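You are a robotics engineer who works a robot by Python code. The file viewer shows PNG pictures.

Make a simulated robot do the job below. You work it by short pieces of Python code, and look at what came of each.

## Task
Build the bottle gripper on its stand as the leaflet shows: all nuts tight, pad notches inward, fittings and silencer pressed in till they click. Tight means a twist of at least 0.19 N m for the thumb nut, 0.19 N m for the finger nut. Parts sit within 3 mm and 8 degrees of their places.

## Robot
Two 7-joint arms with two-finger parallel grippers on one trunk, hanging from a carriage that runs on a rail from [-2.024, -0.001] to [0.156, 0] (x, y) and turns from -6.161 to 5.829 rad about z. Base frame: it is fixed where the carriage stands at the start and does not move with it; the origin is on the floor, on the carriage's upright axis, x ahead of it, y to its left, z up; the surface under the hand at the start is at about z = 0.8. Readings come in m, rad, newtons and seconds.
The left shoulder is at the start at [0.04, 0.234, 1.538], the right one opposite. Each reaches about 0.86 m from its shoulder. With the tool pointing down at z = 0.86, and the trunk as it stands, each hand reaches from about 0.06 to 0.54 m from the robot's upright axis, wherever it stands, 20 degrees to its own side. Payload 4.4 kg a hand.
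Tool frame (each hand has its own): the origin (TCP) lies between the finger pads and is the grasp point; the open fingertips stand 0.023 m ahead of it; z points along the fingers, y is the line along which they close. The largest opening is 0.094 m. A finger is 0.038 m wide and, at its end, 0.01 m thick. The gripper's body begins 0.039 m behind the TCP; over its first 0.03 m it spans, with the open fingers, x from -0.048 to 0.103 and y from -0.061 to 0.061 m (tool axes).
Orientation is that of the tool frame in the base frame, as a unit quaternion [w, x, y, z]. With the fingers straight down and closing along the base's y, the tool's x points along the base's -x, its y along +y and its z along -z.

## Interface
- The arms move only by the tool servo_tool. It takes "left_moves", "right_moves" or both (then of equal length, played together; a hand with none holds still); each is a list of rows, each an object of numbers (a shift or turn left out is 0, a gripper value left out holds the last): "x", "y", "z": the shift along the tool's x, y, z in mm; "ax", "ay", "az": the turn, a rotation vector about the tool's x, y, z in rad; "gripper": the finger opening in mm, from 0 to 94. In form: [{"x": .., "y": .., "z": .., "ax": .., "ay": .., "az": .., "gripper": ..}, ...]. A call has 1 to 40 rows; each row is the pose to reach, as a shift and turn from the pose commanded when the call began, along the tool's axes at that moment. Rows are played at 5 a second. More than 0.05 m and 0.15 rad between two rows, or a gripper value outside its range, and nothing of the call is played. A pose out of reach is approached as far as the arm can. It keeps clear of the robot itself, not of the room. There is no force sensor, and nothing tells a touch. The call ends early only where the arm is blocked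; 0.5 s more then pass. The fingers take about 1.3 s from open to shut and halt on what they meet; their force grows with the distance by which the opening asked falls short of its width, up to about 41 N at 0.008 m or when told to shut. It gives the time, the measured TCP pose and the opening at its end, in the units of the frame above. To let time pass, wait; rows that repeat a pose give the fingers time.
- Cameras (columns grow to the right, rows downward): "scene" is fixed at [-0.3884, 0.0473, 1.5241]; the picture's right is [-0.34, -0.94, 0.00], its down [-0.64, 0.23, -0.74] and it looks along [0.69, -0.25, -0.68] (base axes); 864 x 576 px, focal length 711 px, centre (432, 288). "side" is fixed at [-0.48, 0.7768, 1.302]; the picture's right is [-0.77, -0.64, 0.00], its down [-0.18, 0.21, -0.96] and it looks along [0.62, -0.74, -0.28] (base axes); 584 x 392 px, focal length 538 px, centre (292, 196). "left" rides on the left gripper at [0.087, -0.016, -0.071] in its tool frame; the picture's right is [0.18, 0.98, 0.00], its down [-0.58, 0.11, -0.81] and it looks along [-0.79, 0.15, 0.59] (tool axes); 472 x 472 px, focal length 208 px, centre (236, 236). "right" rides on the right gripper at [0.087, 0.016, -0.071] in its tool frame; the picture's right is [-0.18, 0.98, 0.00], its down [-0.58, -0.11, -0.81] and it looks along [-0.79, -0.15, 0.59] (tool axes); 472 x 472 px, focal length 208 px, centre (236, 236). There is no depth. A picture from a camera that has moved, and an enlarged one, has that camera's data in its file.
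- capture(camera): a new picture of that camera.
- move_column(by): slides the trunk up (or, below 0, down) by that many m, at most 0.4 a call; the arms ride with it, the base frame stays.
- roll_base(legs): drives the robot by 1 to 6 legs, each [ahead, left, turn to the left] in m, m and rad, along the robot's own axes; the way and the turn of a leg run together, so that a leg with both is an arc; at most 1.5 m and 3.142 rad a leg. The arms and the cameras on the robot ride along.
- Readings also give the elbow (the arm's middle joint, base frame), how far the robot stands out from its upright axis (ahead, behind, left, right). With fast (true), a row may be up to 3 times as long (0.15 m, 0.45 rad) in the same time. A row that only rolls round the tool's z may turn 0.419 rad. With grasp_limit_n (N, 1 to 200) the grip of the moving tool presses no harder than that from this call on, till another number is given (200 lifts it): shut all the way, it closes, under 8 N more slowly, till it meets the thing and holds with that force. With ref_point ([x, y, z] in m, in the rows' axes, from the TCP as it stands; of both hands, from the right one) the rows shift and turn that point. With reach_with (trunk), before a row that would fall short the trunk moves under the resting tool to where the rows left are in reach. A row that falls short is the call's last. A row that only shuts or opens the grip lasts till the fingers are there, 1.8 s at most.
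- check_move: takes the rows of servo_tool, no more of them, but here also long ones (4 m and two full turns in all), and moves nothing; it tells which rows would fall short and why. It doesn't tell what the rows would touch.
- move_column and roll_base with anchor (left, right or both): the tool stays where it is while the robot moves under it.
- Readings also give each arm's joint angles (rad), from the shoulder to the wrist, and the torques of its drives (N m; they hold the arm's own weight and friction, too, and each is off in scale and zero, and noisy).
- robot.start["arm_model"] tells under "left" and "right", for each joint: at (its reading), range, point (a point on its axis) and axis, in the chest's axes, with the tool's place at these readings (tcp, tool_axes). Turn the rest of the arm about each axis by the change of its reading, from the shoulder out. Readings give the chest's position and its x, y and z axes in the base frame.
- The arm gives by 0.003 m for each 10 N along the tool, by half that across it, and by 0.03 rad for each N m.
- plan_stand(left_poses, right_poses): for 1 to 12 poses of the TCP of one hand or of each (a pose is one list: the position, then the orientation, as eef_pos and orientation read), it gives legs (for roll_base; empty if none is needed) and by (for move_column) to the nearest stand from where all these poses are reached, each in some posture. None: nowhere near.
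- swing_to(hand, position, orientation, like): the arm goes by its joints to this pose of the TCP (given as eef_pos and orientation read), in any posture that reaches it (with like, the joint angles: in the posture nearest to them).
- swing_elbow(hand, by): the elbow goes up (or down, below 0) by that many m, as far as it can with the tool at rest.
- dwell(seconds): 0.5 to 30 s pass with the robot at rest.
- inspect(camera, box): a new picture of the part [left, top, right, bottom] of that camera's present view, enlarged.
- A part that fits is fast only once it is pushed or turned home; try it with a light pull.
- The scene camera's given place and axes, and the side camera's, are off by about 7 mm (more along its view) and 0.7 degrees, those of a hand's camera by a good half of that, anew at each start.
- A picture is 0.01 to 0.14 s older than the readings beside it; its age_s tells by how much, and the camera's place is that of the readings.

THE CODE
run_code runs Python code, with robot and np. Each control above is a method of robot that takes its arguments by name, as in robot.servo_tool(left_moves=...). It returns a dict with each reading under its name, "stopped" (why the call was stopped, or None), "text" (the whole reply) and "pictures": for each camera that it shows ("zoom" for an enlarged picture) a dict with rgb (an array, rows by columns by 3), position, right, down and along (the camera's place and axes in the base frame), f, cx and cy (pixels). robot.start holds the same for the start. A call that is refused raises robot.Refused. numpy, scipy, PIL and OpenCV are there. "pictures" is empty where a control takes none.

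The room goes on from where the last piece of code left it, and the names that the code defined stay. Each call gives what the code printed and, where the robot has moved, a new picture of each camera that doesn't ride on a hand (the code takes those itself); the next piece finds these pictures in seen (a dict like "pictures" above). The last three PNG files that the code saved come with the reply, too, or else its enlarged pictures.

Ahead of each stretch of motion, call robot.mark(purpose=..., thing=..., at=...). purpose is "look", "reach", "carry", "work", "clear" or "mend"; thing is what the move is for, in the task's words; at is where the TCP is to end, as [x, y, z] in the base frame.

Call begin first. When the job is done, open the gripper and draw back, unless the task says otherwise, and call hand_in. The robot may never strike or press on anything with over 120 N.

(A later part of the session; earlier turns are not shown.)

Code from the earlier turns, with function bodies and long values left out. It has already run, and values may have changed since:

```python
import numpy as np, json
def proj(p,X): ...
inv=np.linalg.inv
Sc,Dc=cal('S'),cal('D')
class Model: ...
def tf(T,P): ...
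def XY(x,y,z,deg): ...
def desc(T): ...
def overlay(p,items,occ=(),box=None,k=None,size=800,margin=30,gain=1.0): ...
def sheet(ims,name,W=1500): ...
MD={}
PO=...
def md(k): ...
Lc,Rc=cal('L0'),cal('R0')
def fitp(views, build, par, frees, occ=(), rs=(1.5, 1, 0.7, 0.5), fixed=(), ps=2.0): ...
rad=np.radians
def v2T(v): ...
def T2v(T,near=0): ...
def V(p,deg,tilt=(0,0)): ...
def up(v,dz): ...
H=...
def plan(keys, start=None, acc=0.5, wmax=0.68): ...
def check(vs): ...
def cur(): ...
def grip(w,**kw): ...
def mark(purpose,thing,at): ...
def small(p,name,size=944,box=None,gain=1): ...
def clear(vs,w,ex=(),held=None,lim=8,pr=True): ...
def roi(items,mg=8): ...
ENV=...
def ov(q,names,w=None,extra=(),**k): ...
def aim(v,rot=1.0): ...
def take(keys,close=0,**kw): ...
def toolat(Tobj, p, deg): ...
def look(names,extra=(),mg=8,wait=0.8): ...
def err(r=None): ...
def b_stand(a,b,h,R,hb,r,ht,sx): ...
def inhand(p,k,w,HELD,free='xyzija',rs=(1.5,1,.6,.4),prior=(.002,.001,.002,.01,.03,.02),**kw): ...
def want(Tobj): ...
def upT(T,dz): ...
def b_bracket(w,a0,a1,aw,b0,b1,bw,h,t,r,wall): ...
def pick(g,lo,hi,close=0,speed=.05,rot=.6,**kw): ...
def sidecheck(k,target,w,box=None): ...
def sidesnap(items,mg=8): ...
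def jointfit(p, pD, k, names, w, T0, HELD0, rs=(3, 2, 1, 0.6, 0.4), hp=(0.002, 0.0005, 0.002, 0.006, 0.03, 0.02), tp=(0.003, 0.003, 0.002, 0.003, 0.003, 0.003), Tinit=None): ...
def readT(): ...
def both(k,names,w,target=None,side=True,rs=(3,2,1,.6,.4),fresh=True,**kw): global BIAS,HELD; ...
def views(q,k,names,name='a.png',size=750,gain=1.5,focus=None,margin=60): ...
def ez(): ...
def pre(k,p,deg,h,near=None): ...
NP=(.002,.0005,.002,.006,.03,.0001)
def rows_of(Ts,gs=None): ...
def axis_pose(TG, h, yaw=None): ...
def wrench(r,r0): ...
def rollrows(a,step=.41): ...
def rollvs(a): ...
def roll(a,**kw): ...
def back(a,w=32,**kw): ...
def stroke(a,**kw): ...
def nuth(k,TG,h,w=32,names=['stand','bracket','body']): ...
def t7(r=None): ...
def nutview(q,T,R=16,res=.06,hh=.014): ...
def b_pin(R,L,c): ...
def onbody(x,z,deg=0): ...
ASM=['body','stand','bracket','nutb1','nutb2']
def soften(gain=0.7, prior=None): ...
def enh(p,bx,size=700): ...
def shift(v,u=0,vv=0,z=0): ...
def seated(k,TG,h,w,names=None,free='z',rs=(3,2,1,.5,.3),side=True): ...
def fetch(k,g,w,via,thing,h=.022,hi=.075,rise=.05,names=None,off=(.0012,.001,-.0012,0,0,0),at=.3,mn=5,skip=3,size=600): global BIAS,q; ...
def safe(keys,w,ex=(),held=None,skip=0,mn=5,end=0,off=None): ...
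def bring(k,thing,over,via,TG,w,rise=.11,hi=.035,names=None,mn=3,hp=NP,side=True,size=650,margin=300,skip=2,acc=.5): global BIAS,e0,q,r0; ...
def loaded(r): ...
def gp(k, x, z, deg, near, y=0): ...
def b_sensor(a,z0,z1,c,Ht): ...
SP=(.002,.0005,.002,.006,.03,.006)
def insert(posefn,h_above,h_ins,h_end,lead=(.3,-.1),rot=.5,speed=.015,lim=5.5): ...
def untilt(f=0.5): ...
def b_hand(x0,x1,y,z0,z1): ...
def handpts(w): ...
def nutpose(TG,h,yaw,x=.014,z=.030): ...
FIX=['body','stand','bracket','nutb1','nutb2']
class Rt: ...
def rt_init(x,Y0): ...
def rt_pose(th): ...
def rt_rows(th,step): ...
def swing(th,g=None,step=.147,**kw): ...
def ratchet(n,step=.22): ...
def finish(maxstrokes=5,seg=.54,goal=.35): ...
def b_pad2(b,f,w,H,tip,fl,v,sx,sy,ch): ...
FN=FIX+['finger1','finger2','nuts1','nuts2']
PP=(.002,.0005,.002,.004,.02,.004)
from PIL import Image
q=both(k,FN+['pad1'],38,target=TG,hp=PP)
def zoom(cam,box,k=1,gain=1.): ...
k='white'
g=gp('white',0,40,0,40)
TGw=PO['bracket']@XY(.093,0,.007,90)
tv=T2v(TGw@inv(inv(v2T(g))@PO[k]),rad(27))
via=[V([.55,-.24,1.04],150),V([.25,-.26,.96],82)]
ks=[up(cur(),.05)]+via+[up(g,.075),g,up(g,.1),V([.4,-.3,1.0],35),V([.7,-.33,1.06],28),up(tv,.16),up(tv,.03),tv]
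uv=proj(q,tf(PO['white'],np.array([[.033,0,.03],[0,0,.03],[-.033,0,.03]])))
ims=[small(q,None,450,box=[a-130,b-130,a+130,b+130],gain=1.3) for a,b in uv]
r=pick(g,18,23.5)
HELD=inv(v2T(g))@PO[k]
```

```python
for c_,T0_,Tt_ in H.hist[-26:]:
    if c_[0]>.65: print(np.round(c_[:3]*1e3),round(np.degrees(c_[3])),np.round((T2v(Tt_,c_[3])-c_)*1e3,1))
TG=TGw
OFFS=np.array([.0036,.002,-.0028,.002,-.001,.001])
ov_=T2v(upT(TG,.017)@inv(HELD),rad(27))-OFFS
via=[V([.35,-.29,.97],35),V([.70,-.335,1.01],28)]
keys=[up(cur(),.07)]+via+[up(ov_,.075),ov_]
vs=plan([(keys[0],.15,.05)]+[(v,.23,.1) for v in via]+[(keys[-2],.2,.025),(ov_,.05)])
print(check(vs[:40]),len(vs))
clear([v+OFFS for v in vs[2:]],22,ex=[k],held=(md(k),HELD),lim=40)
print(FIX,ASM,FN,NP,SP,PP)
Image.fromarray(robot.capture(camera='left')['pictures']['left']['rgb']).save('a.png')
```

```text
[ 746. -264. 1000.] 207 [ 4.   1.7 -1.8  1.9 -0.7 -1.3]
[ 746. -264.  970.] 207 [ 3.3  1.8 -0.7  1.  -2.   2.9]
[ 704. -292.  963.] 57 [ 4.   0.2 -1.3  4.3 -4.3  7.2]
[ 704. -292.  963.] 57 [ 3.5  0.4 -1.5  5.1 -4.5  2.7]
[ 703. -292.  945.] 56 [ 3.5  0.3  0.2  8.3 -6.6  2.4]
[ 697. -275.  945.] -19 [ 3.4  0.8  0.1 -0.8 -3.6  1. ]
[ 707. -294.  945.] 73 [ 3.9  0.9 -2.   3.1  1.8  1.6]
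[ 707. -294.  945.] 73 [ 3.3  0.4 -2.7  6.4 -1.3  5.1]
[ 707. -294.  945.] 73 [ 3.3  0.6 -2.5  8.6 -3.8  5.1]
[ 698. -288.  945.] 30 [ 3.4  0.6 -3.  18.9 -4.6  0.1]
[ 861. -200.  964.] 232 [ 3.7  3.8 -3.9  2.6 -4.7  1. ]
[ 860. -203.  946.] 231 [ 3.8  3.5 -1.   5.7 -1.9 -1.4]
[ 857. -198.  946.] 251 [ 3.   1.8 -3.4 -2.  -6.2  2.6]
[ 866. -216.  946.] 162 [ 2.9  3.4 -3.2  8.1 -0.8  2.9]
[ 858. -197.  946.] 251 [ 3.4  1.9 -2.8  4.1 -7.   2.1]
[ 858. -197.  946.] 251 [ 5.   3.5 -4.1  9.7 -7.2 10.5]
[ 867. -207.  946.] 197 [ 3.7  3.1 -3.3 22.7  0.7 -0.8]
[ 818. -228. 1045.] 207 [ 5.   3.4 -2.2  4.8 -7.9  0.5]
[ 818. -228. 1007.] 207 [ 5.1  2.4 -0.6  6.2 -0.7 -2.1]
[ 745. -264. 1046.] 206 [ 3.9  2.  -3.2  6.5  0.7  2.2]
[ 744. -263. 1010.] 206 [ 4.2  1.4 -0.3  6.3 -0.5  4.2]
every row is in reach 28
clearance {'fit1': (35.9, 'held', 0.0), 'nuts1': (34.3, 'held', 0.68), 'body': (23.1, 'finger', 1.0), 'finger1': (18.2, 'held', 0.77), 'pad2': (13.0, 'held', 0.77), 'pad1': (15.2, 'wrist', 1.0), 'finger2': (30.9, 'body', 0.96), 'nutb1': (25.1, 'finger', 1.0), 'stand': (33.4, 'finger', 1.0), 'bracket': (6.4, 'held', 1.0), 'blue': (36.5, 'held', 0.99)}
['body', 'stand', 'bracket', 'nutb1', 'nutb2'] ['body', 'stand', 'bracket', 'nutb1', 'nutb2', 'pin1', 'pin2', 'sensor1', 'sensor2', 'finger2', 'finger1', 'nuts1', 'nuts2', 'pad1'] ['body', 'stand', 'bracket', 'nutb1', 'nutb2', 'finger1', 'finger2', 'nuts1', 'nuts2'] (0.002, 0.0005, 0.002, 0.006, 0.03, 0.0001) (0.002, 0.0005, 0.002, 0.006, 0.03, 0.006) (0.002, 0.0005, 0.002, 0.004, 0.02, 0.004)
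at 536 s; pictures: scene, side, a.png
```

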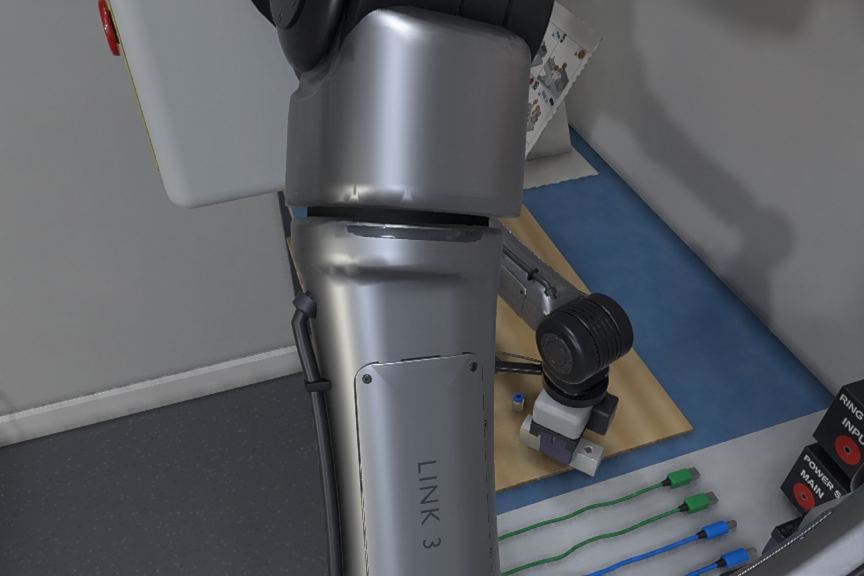

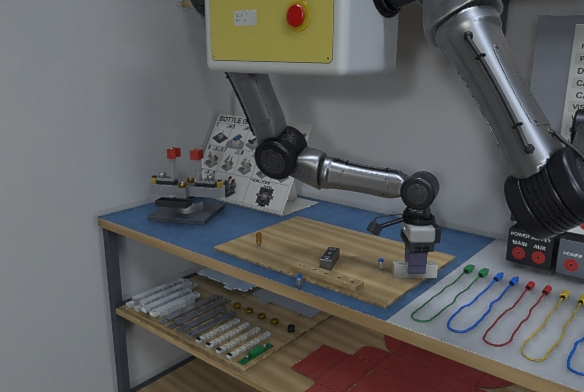

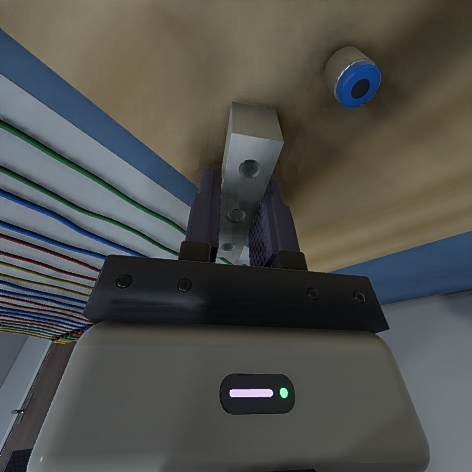

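```python
last=None
for T_,r_ in H.log:
    p=np.array(r_['left_eef_pos']);e=np.array(r_['left_elbow'])
    if p[0]>.68 and p[2]<.95 and (last is None or np.linalg.norm(p-last)>.03):
        print(np.round(p,3),'elbow',np.round(e,3),'wrist z',round(p[2]+.162,3));last=p
via=[V([.35,-.29,.98],35),V([.70,-.345,1.035],28)]
vs=plan([(up(cur(),.07),.15,.05)]+[(v,.23,.1) for v in via]+[(up(ov_,.10),.2,.025),(ov_,.05)])
print(check(vs[:40]),len(vs))
clear([v+OFFS for v in vs[2:]],22,ex=[k],held=(md(k),HELD),lim=45)
Image.fromarray(zoom('side',[340,150,460,240],1.5,1.3)).save('a.png')
```

```text
[ 0.78  -0.246  0.94 ] elbow [0.741 0.015 1.298] wrist z 1.102
[ 0.781 -0.246  0.873] elbow [0.712 0.008 1.233] wrist z 1.035
[ 0.783 -0.247  0.943] elbow [ 0.755 -0.041  1.355] wrist z 1.105
[ 0.781 -0.244  0.883] elbow [ 0.742 -0.045  1.302] wrist z 1.045
[ 0.781 -0.246  0.936] elbow [ 0.75  -0.017  1.328] wrist z 1.098
[ 0.78  -0.247  0.898] elbow [ 0.739 -0.011  1.283] wrist z 1.06
[ 0.768 -0.218  0.945] elbow [0.546 0.019 1.076] wrist z 1.107
[ 0.793 -0.274  0.944] elbow [ 0.494 -0.15   1.074] wrist z 1.106
[ 0.828 -0.222  0.946] elbow [0.658 0.054 1.174] wrist z 1.108
[ 0.733 -0.27   0.948] elbow [0.679 0.04  1.192] wrist z 1.11
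[ 0.885 -0.195  0.938] elbow [ 0.611 -0.017  1.115] wrist z 1.1
[ 0.703 -0.292  0.944] elbow [ 0.746 -0.047  1.319] wrist z 1.106
[ 0.86  -0.203  0.946] elbow [0.659 0.047 1.172] wrist z 1.108
every row is in reach 30
clearance {'fit1': (37.9, 'held', 0.0), 'pad2': (14.9, 'held', 0.75), 'finger1': (21.0, 'held', 0.73), 'pad1': (15.2, 'wrist', 1.0), 'finger2': (30.9, 'body', 0.96), 'nutb1': (25.1, 'finger', 1.0), 'body': (23.1, 'finger', 1.0), 'stand': (33.4, 'finger', 1.0), 'bracket': (6.4, 'held', 1.0), 'blue': (36.5, 'held', 0.99)}
at 536 s; pictures: scene, side, a.png
```

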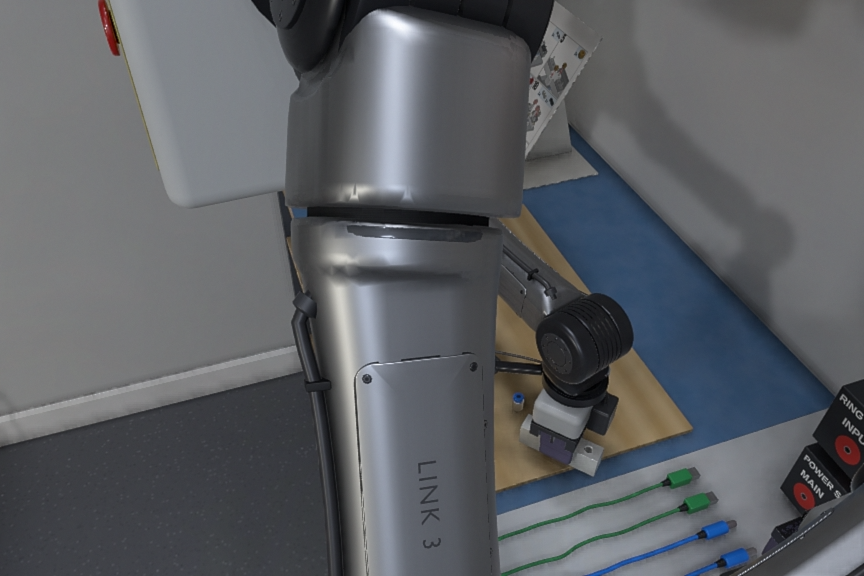

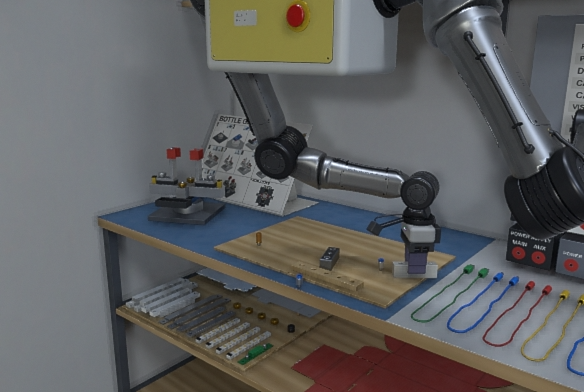

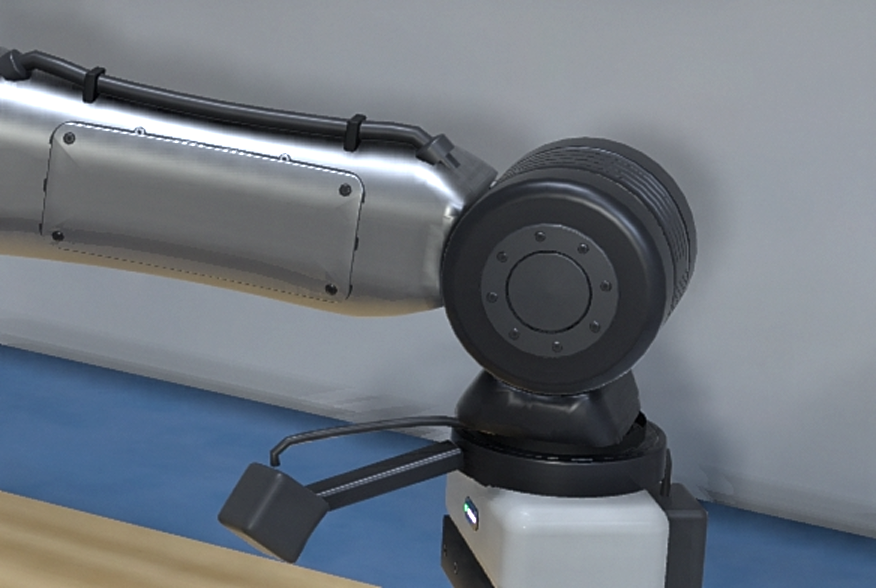

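```python
via=[V([.35,-.30,.98],35),V([.72,-.365,1.03],28)]
vs=plan([(up(cur(),.07),.15,.05)]+[(v,.23,.1) for v in via]+[(up(ov_,.09),.2,.025),(ov_,.05)])
o=clear([v+OFFS for v in vs[2:]],22,ex=[k],held=(md(k),HELD),lim=45)
assert o['pad2'][0]>20 and o.get('leaflet',[45])[0]>25
OFFS=np.array([.0038,.0012,-.0025,.004,-.003,.002])
ov_=T2v(upT(TG,.017)@inv(HELD),rad(27))-OFFS
NW=FN+['pad1','pad2','sensor2']
bring(k,'white valve block',ov_,via,TG,22,hi=.09,hp=PP,rise=.07,names=NW,size=750)
print(H.last['left_elbow'])
```

```text
clearance {'fit1': (38.1, 'held', 0.0), 'finger1': (30.9, 'body', 0.96), 'pad2': (15.5, 'wrist', 1.0), 'pad1': (15.2, 'wrist', 1.0), 'finger2': (30.9, 'body', 0.96), 'nutb1': (25.1, 'finger', 1.0), 'body': (23.1, 'finger', 1.0), 'stand': (33.4, 'finger', 1.0), 'bracket': (6.4, 'held', 1.0), 'blue': (36.5, 'held', 0.99)}
Traceback (most recent call last):
  File "code110", line 4, in <module>
    assert o['pad2'][0]>20 and o.get('leaflet',[45])[0]>25
           ^^^^^^^^^^^^^^^^^^^^^^^^^^^^^^^^^^^^^^^^^^^^^^^
AssertionError
at 536 s; pictures: none, as the robot has not moved
```

```python
OFFS=np.array([.0038,.0012,-.0025,.004,-.003,.002])
ov_=T2v(upT(TG,.017)@inv(HELD),rad(27))-OFFS
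NW=FN+['pad1','pad2','sensor2']
bring(k,'white valve block',ov_,via,TG,22,hi=.09,hp=PP,rise=.07,names=NW,size=750)
print(H.last['left_elbow'])
```

```text
clearance {'bracket': (6.2, 'held', 1.0)}
t 543.3 pos [ 820.6 -329.4  920.3] yaw 26.2 err mm [-1.4 -1.3  0.2] mrad [-2.3 -4.5 -0.4] w 21.6 q [0.32, 1.24, -0.93, 1.14, 1.49, -0.92, -1.34] tau [10.27, 19.65, 6.73, 0.71, 0.05, 0.02, 0.17] chest 1.4132 
  picture pose minus commanded [-0.1 -1.5 -0.3 -1.6 -3.6 -0.3]
  joint [(1140, 0.87), (210, 1.1), (138, 0.5), (1533, 0.45)] seen-read [ 4.1  2.9 -2.   6.3  2.5 -3.2] sd [0.  0.  0.1 0.5 0.6 0.7] side px [ 0.1 -0. ]
  seen-cmd [ 3.35  1.44 -2.05  4.34 -1.49 -3.56]
  in hand pos [ 0.56  0.05 38.9 ] yaw -0.08 zaxis [-0.0065  0.0026 -1.    ]
  PART vs target pos [ 0.49  0.32 18.55] yaw 0.10 zaxis [-0.0122 -0.0015  0.9999]
[0.733, -0.0851, 1.2807]
at 543 s; pictures: scene, side, a.png
```

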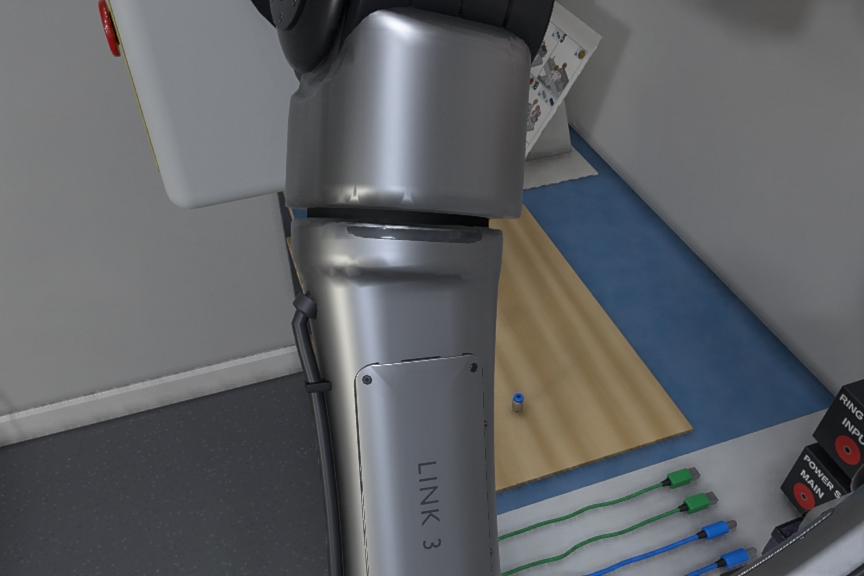

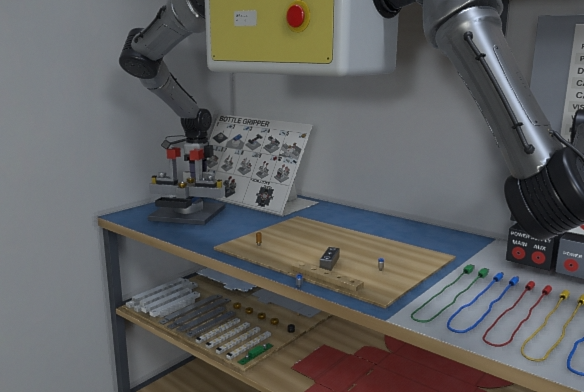

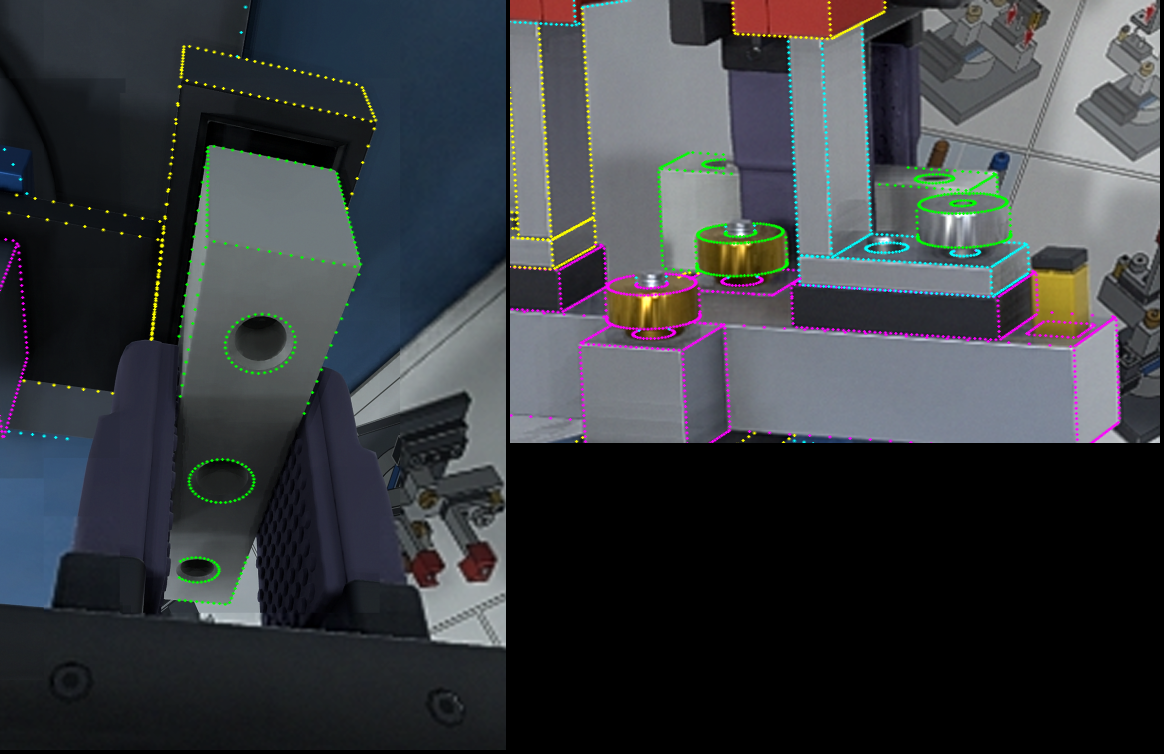

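```python
soften(.85);untilt(.8)
mark('work','white valve block into its tray',(TG@inv(HELD))[:3,3])
r=insert(lambda h:want(upT(TG,h)),.014,[.006],-.003,speed=.018,lead=(.2,0))
q=both(k,NW,22,target=TG,hp=PP)
views(q,k,NW,focus=k,margin=300,size=750)
```

```text
F [-0.7 -1.4  0.3] dz -2.0
t 545.2 pos [ 822.4 -328.4  901.4] yaw 26.7 err mm [ 0.5 -0.2  2.8] mrad [ 5.5  0.9 -3.6] w 21.6 q [0.33, 1.19, -0.93, 1.07, 1.49, -0.9, -1.38] tau [8.2, 16.89, 4.61, -1.34, -0.32, 0.6, -0.05] chest 1.4135 
    F [-5.8  2.5 12.9] dz 2.8
  picture pose minus commanded [ 1.4 -0.3  2.7  4.9  1.7 -2.9]
  joint [(961, 1.36), (170, 1.45), (46, 0.51), (1621, 0.48)] seen-read [ 2.9  1.6 -1.1  4.2  1.   0.5] sd [0.1 0.  0.1 0.7 0.8 0.8] side px [-0.  -0.1]
  seen-cmd [ 3.87  1.35  1.63  9.36  2.35 -2.78]
  in hand pos [ 0.29  0.17 39.17] yaw -0.05 zaxis [-0.0048  0.0029 -1.    ]
  PART vs target pos [ 0.21 -0.19  0.47] yaw 0.38 zaxis [-0.0022 -0.0031  1.    ]
at 545 s; pictures: scene, side, a.png
```

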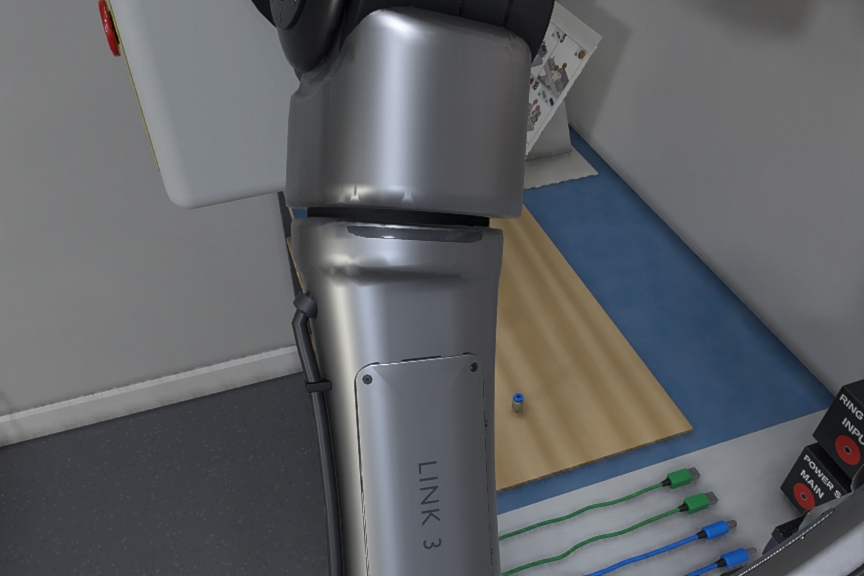

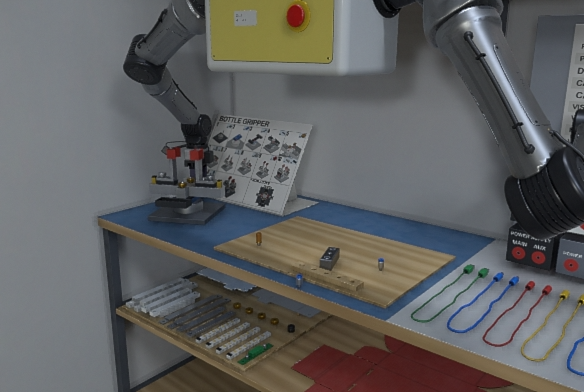

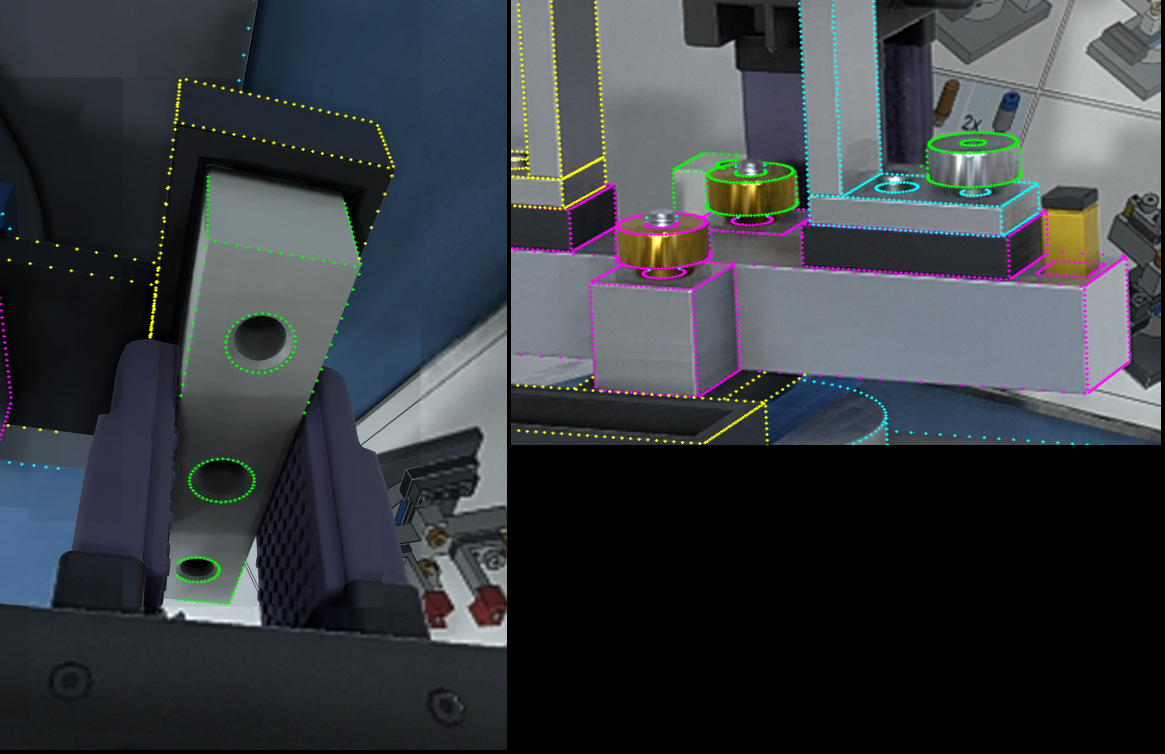

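```python
mark('clear','white valve block',cur())
grip(42);PO['white']=upT(TG,.0007);TGw=PO['white'].copy()
def bcam(L,W,Z,c,lx,r1,r2):
    m=Model().box(-L/2,L/2,-W/2,W/2,0,Z-c);m.box(-L/2+c,L/2-c,-W/2+c,W/2-c,Z-c,Z,bottom=False,vert=False)
    for x,r_ in((-lx,r1),(lx,r1),(0,r2)): m.circle(x,0,Z+.3,r_)
    return m
pc=sidesnap([(md('cam'),PO['cam'])],10)
par=dict(L=84,W=28,Z=26,c=1.5,lx=27,r1=7.5,r2=4)
m0=bcam(**par)
pics=[pc,Sc,Lc,Rc]
ims=[overlay(p,[(m0,PO['cam'])],size=600,gain=1.6) for p in pics]
sheet(ims,'a.png')
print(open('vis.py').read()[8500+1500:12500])
```

```text
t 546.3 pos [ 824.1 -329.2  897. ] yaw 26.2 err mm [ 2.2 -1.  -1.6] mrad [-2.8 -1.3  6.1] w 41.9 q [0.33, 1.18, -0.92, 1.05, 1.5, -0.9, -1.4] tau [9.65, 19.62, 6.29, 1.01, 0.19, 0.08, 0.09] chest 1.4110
at 546 s; pictures: scene, side, a.png
```

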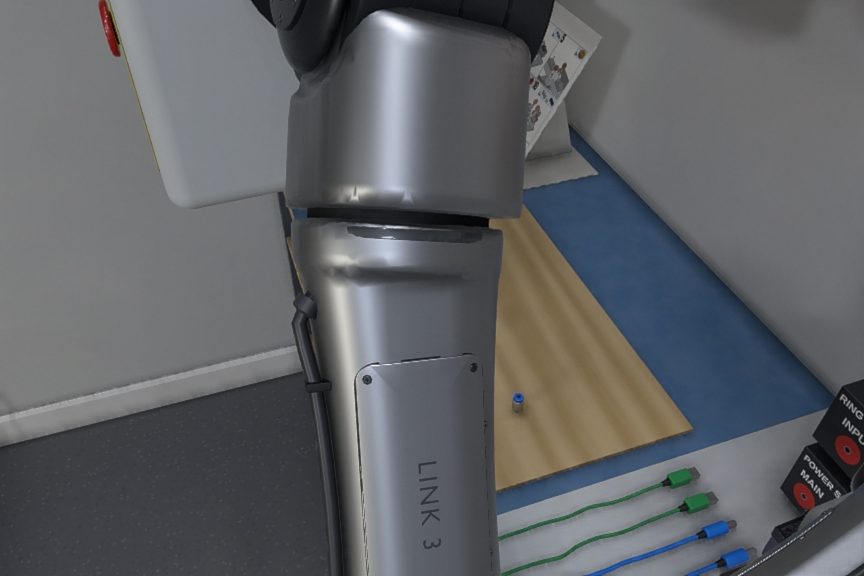

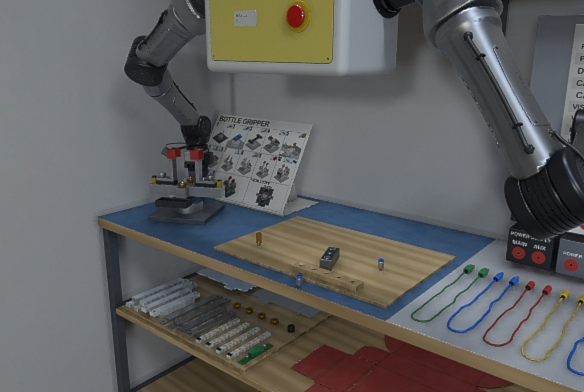

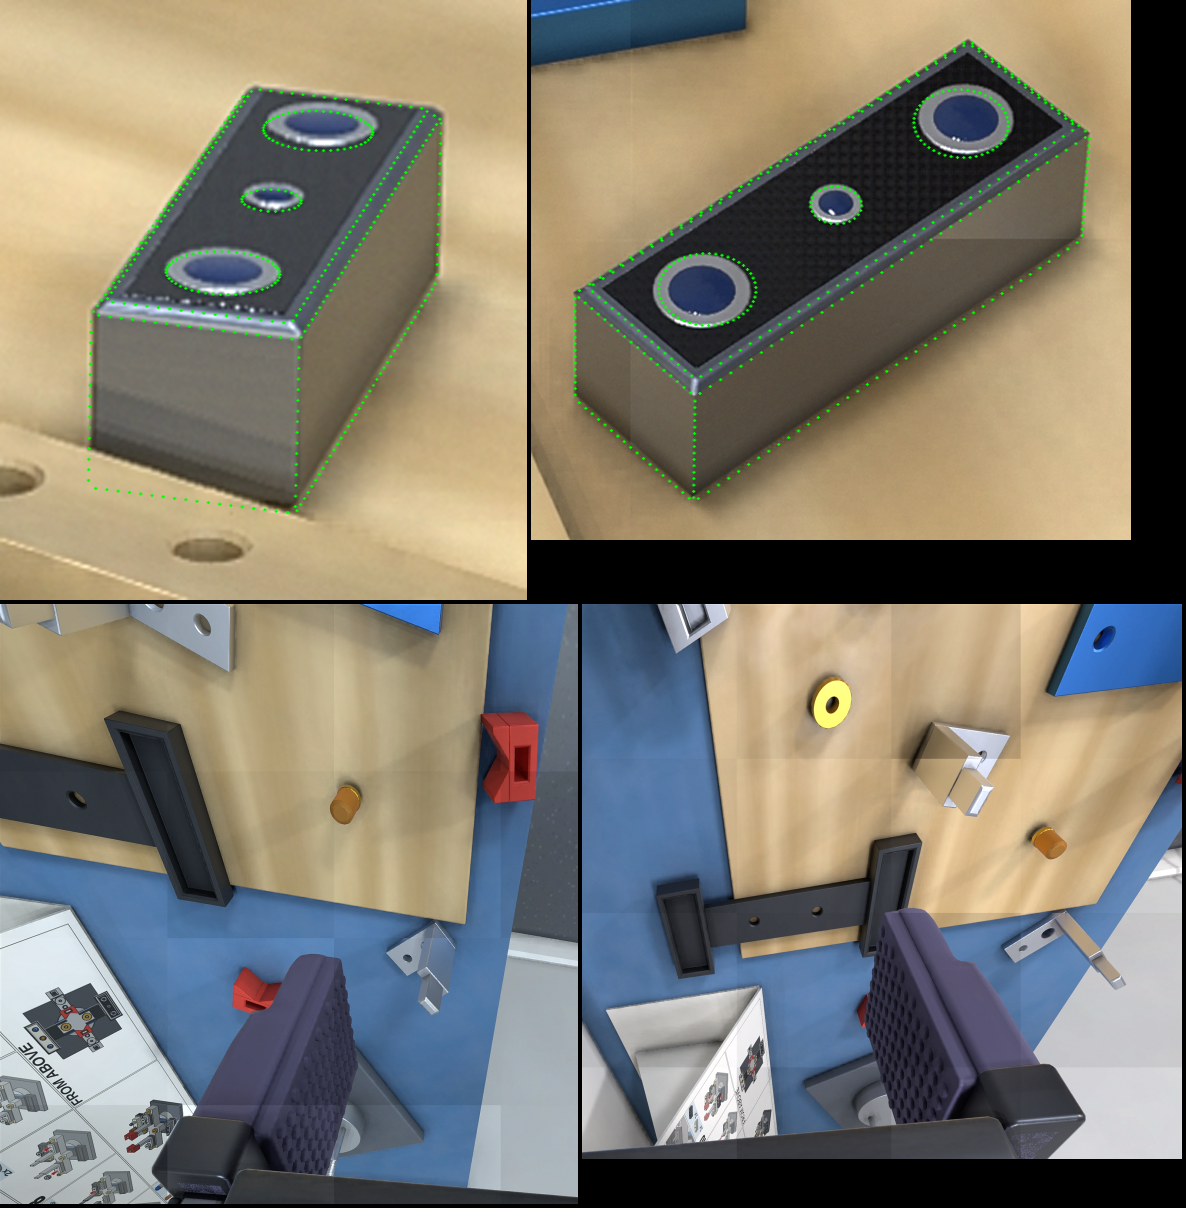

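```python
def bcam(L,W,Z,c,ins,lx,r1,r2,r3):
    m=Model().box(-L/2,L/2,-W/2,W/2,0,Z-c);m.box(-L/2+ins,L/2-ins,-W/2+ins,W/2-ins,Z-c,Z,bottom=False,vert=False)
    for x,r_ in((-lx,r1),(lx,r1),(0,r2),(-lx,r3),(lx,r3)): m.circle(x,0,Z+.5,r_)
    return m
par=dict(L=84,W=28,Z=26,c=1.5,ins=3,lx=28,r1=7.5,r2=4,r3=5.3)
out=fitp([([pc,Sc],PO['cam'])],bcam,par,['xya'],occ=[ENV['wood']],rs=(1.5,1,.7,.5,.4))
print(type(out),len(out));print(out)
m1=[o for o in out if isinstance(o,Model)]
```

```text
{'L': 83.94, 'W': 27.91, 'Z': 26.72, 'c': 1.47, 'ins': 2.98, 'lx': 28.03, 'r1': 7.58, 'r2': 4.08, 'r3': 5.04} med 0.30 inl 0.94
    pos [ 211.44 -195.88  804.16] yaw -67.91 zaxis [0. 0. 1.]
<class 'tuple'> 3
(<Model object at 0x7f686f64f700>, [array([[ 0.376 ,  0.9266,  0.    ,  0.2114],
       [-0.9266,  0.376 ,  0.    , -0.1959],
       [ 0.    ,  0.    ,  1.    ,  0.8042],
       [ 0.    ,  0.    ,  0.    ,  1.    ]])], {'L': np.float64(83.9424907132473), 'W': np.float64(27.90546663111671), 'Z': np.float64(26.723678690147633), 'c': np.float64(1.4672271301675863), 'ins': np.float64(2.9769044012658026), 'lx': np.float64(28.025170141324814), 'r1': np.float64(7.582014765926206), 'r2': np.float64(4.081834949040143), 'r3': np.float64(5.042650268584971)})
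at 546 s; pictures: none, as the robot has not moved
```

```python
MD['cam']=bcam(84,28,26.2,1.5,3,28,7.55,4.05,5.05);PO['cam']=upT(out[1][0],.0005)
k='cam';g=gp('cam',0,38,180,112);print(g,np.degrees(g[3]))
TGc=PO['bracket']@XY(-.096,0,.0078,90);print(desc(TGc))
tv=T2v(TGc@inv(inv(v2T(g))@PO[k]),rad(27));print(tv,np.degrees(tv[3]))
tv2=T2v(TGc@XY(0,0,0,180)@inv(inv(v2T(g))@PO[k]),rad(27));print(tv2,np.degrees(tv2[3]))
via=[V([.72,-.365,1.02],30),V([.40,-.27,.97],80)]
ks=[up(cur(),.08)]+via+[up(g,.075),g,up(g,.08),V([.5,-.2,.97],60),up(tv2,.07),tv2]
print(check(ks))
vs=plan([(up(cur(),.085),.1,.025)]+[(v,.23,.1) for v in via]+[(up(g,.075),.23,.05),(up(g,.025),.1)])
o=clear([cur()+H.off]+[v+OFFS for v in vs],48,lim=40)
```

```text
[ 0.2114 -0.1959  0.8427  1.9563  0.      0.    ] 112.08883018599349
pos [ 741.16 -157.85  861.36] yaw 26.60 zaxis [0. 0. 1.]
[ 0.7412 -0.1579  0.8994  3.6058  0.      0.    ] 206.59639966136425
[ 0.7412 -0.1579  0.8994  0.4642  0.      0.    ] 26.596399661364234
every row is in reach
clearance {'blue': (21.4, 'finger', 0.0), 'bracket': (6.9, 'finger', 0.0), 'body': (9.3, 'finger', 0.0), 'white': (12.8, 'finger', 0.01), 'finger1': (28.2, 'finger', 0.22), 'finger2': (30.2, 'wrist', 0.0), 'nutb1': (12.1, 'finger', 0.0), 'stand': (20.5, 'finger', 0.0), 'pad1': (14.8, 'wrist', 0.03), 'pad2': (14.7, 'wrist', 0.01), 'cam': (9.3, 'finger', 1.0), 'wood': (25.4, 'finger', 1.0), 'board': (35.8, 'finger', 1.0)}
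at 546 s; pictures: scene, side
```

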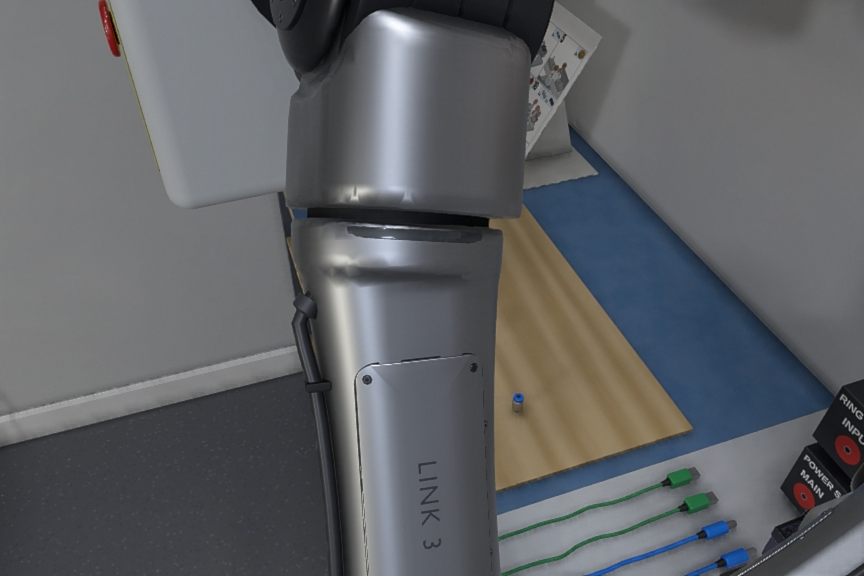

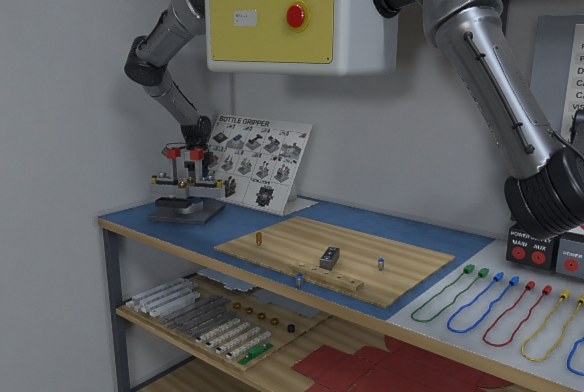

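```python
fetch(k,g,48,via,'camera block',h=.025,hi=.075,rise=.085,at=.3,off=(0,.001,-.001,0,0,0))
```

```text
clearance {}
clearance {'cam': (10.0, 'finger', 1.0)}
t 551.0 pos [ 211.2 -196.1  866.1] yaw 111.9 err mm [-0.2  0.8 -2.6] mrad [-4.1 -2.2 -3.3] w 47.6 q [0.03, 0.4, -1.13, 1.93, 0.19, -1.58, 1.51] tau [4.88, -0.79, 1.94, 8.59, 0.18, 0.1, 0.08] chest 1.4109 
  picture pose minus commanded [-0.7  0.1 -2.3 -4.7 -3.  -0.9]
  joint [(511, 0.63)] seen-read [ 1.5  0.1 -0.8 -0.4  0.8  2.6] sd [0.1 0.1 0.1 0.9 1.8 2. ] side px [0. 0.]
  seen-cmd [ 0.98  0.58 -3.26 -4.75 -1.79  0.45]
  in tool pos [ 0.85 -0.69 60.74] yaw 179.73 zaxis [-0.0015 -0.0011 -1.    ]
at 551 s; pictures: scene, side, a.png
```

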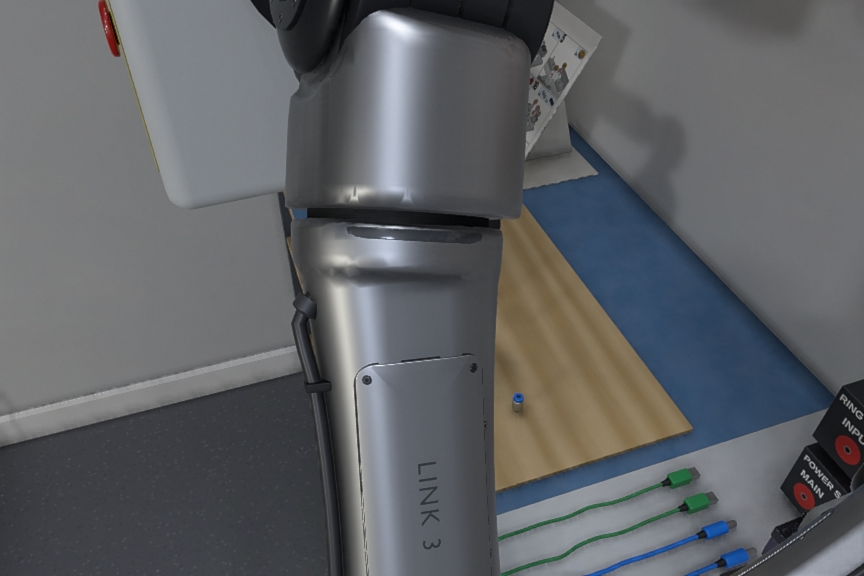

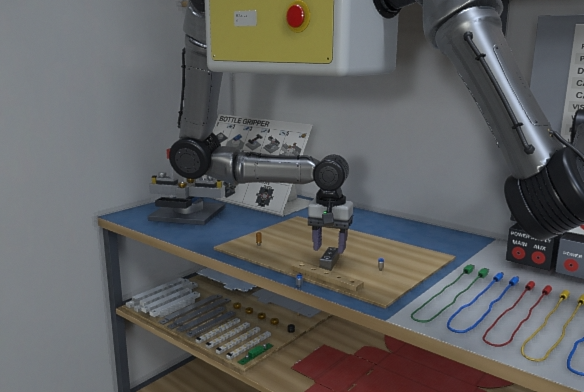

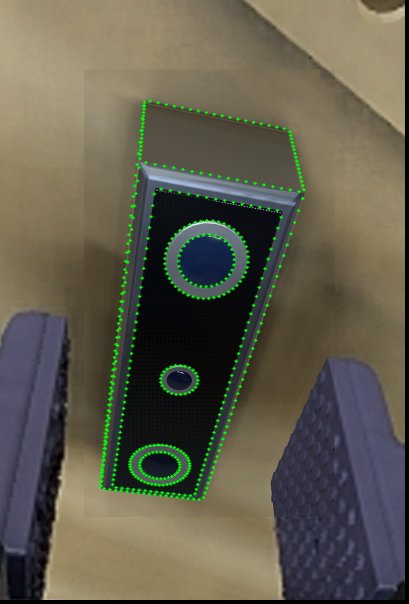

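```python
mark('reach','camera block',g)
r=pick(g,24.5,29.5)
HELD=inv(v2T(g))@PO[k];print(desc(HELD))
TG=TGc@XY(0,0,0,180)
OFFS=np.array([.0035,.0012,-.0025,.003,-.003,.001])
ov_=T2v(upT(TG,.016)@inv(HELD),rad(27))-OFFS
via=[V([.5,-.17,.97],60)]
vs=plan([(up(cur(),.07),.15,.05)]+[(v,.23,.1) for v in via]+[(up(ov_,.055),.2,.025),(ov_,.05)])
o=clear([v+OFFS for v in vs[2:]],28,ex=[k],held=(md(k),HELD),lim=40)
Image.fromarray(robot.capture(camera='left')['pictures']['left']['rgb']).save('a.png')
if min(v[0] for n,v in o.items() if n not in('bracket',))>12:
    bring(k,'camera block',ov_,via,TG,28,hi=.055,hp=PP,rise=.07,names=NW,size=750)
    print(H.last['left_elbow'])
```

```text
t 552.4 pos [ 210.4 -196.   843.2] yaw 112.3 err mm [-0.3  0.6 -2. ] mrad [ 2.3 -5.2  0.8] w 47.6 q [0.02, 0.38, -1.13, 1.86, 0.18, -1.52, 1.51] tau [4.96, -0.96, 1.84, 8.57, 0.15, 0.01, 0.13] chest 1.4109 
t 553.2 pos [ 210.5 -195.9  843.2] yaw 112.3 err mm [-0.2  0.7 -2. ] mrad [ 2.3 -5.2  0.8] w 27.1 q [0.02, 0.38, -1.13, 1.86, 0.18, -1.52, 1.51] tau [5.31, -1.47, 1.75, 8.29, 0.17, 0.01, 0.14] chest 1.4109 
pos [ 0. -0. 38.] yaw 180.00 zaxis [ 0.  0. -1.]
clearance {'pad2': (16.0, 'wrist', 0.98), 'pad1': (17.6, 'wrist', 0.98), 'nutb2': (25.8, 'finger', 1.0), 'finger1': (34.7, 'wrist', 1.0), 'finger2': (34.9, 'wrist', 1.0), 'body': (24.0, 'finger', 1.0), 'stand': (34.2, 'finger', 0.94), 'bracket': (6.2, 'held', 1.0), 'blue': (36.6, 'finger', 1.0)}
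clearance {'bracket': (6.0, 'held', 1.0)}
t 557.6 pos [ 736.7 -158.8  915.9] yaw 26.8 err mm [-1.   0.3 -2. ] mrad [ 6.9 -3.5  2.9] w 26.9 q [-0.06, 1.56, -1.12, 1.73, 1.18, -0.43, -0.71] tau [4.45, 19.34, 3.84, 1.52, 0.07, -0.09, 0.13] chest 1.4111 
  picture pose minus commanded [-0.3  0.1 -3.1  4.7 -4.9  1.8]
  joint [(1089, 0.99), (403, 0.72), (297, 0.8), (929, 0.65)] seen-read [ 3.3  1.7 -0.3  2.9  2.5  2.9] sd [0.  0.1 0.1 0.6 0.7 0.7] side px [-0.3 -0.3]
  seen-cmd [ 2.71  1.86 -2.88  8.7  -1.69  5.3 ]
  in hand pos [ 1.24  0.08 38.82] yaw 179.81 zaxis [-0.0044  0.0004 -1.    ]
  PART vs target pos [-0.7  -0.99 14.8 ] yaw 0.51 zaxis [0.0012 0.0035 1.    ]
[0.7597, -0.0318, 1.3789]
at 558 s; pictures: scene, side, a.png
```

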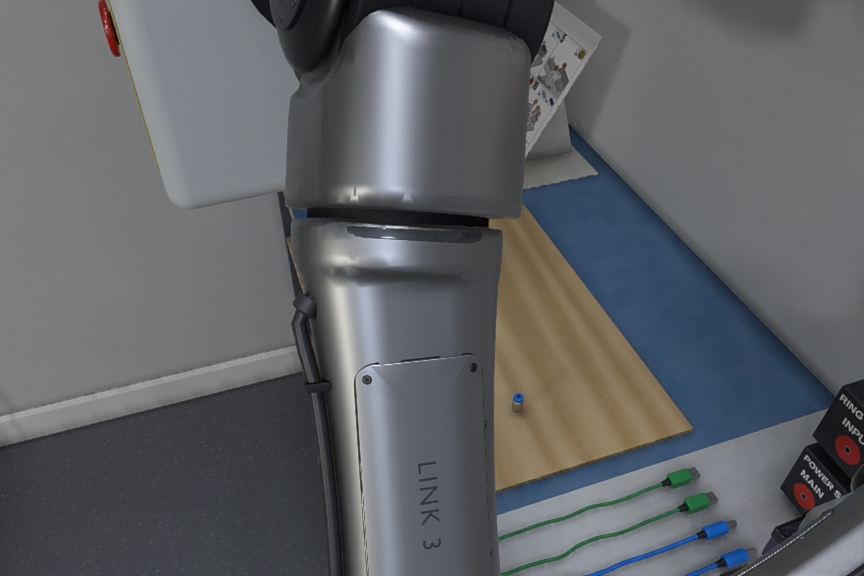

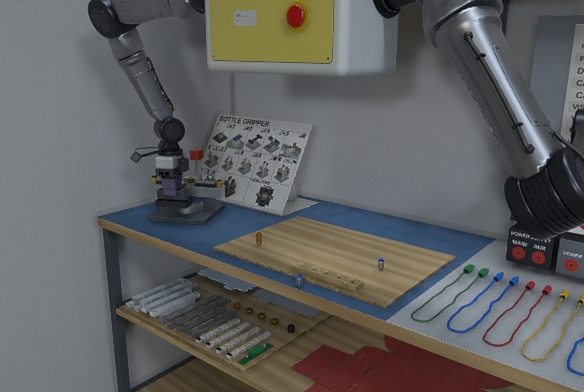

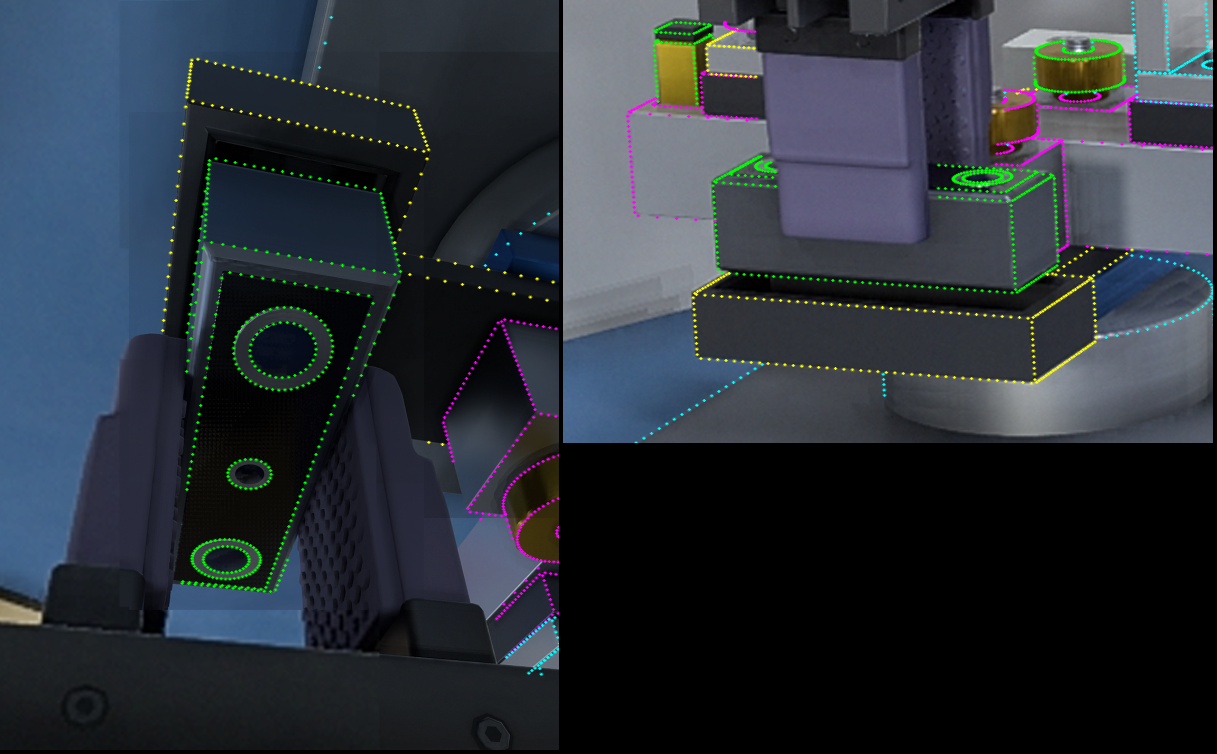

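```python
soften(.85);untilt(.8)
mark('work','camera block into its tray',(TG@inv(HELD))[:3,3])
r=insert(lambda h:want(upT(TG,h)),.013,[.006],-.002,speed=.018,lead=(0,0))
q=both(k,NW,28,target=TG,hp=PP)
views(q,k,NW,focus=k,margin=300,size=750)
```

```text
F [-0.5 -1.2  0.5] dz 1.5
t 559.3 pos [ 736.2 -160.1  901.5] yaw 26.2 err mm [-1.1 -0.1  0.5] mrad [ 0.9 -1.5  0.8] w 26.9 q [-0.06, 1.52, -1.12, 1.69, 1.18, -0.43, -0.74] tau [3.55, 17.53, 3.17, 0.51, -0.11, 0.13, 0.21] chest 1.4112 
    F [-1.8  0.7  8.5] dz 3.0
  picture pose minus commanded [-1.1 -0.3  0.1  0.8  0.3  2.1]
  joint [(969, 1.07), (362, 0.62), (239, 0.69), (792, 0.6)] seen-read [ 3.6  2.  -0.8  3.4  1.4  2.6] sd [0.1 0.1 0.1 0.6 0.7 0.8] side px [-0.3 -0.2]
  seen-cmd [ 2.48  1.8  -0.51  4.27  0.76  4.09]
  in hand pos [ 1.21  0.09 38.86] yaw 179.81 zaxis [-0.0044  0.0001 -1.    ]
  PART vs target pos [ 0.35 -0.27  0.28] yaw 0.03 zaxis [0.     0.0021 1.    ]
at 559 s; pictures: scene, side, a.png
```

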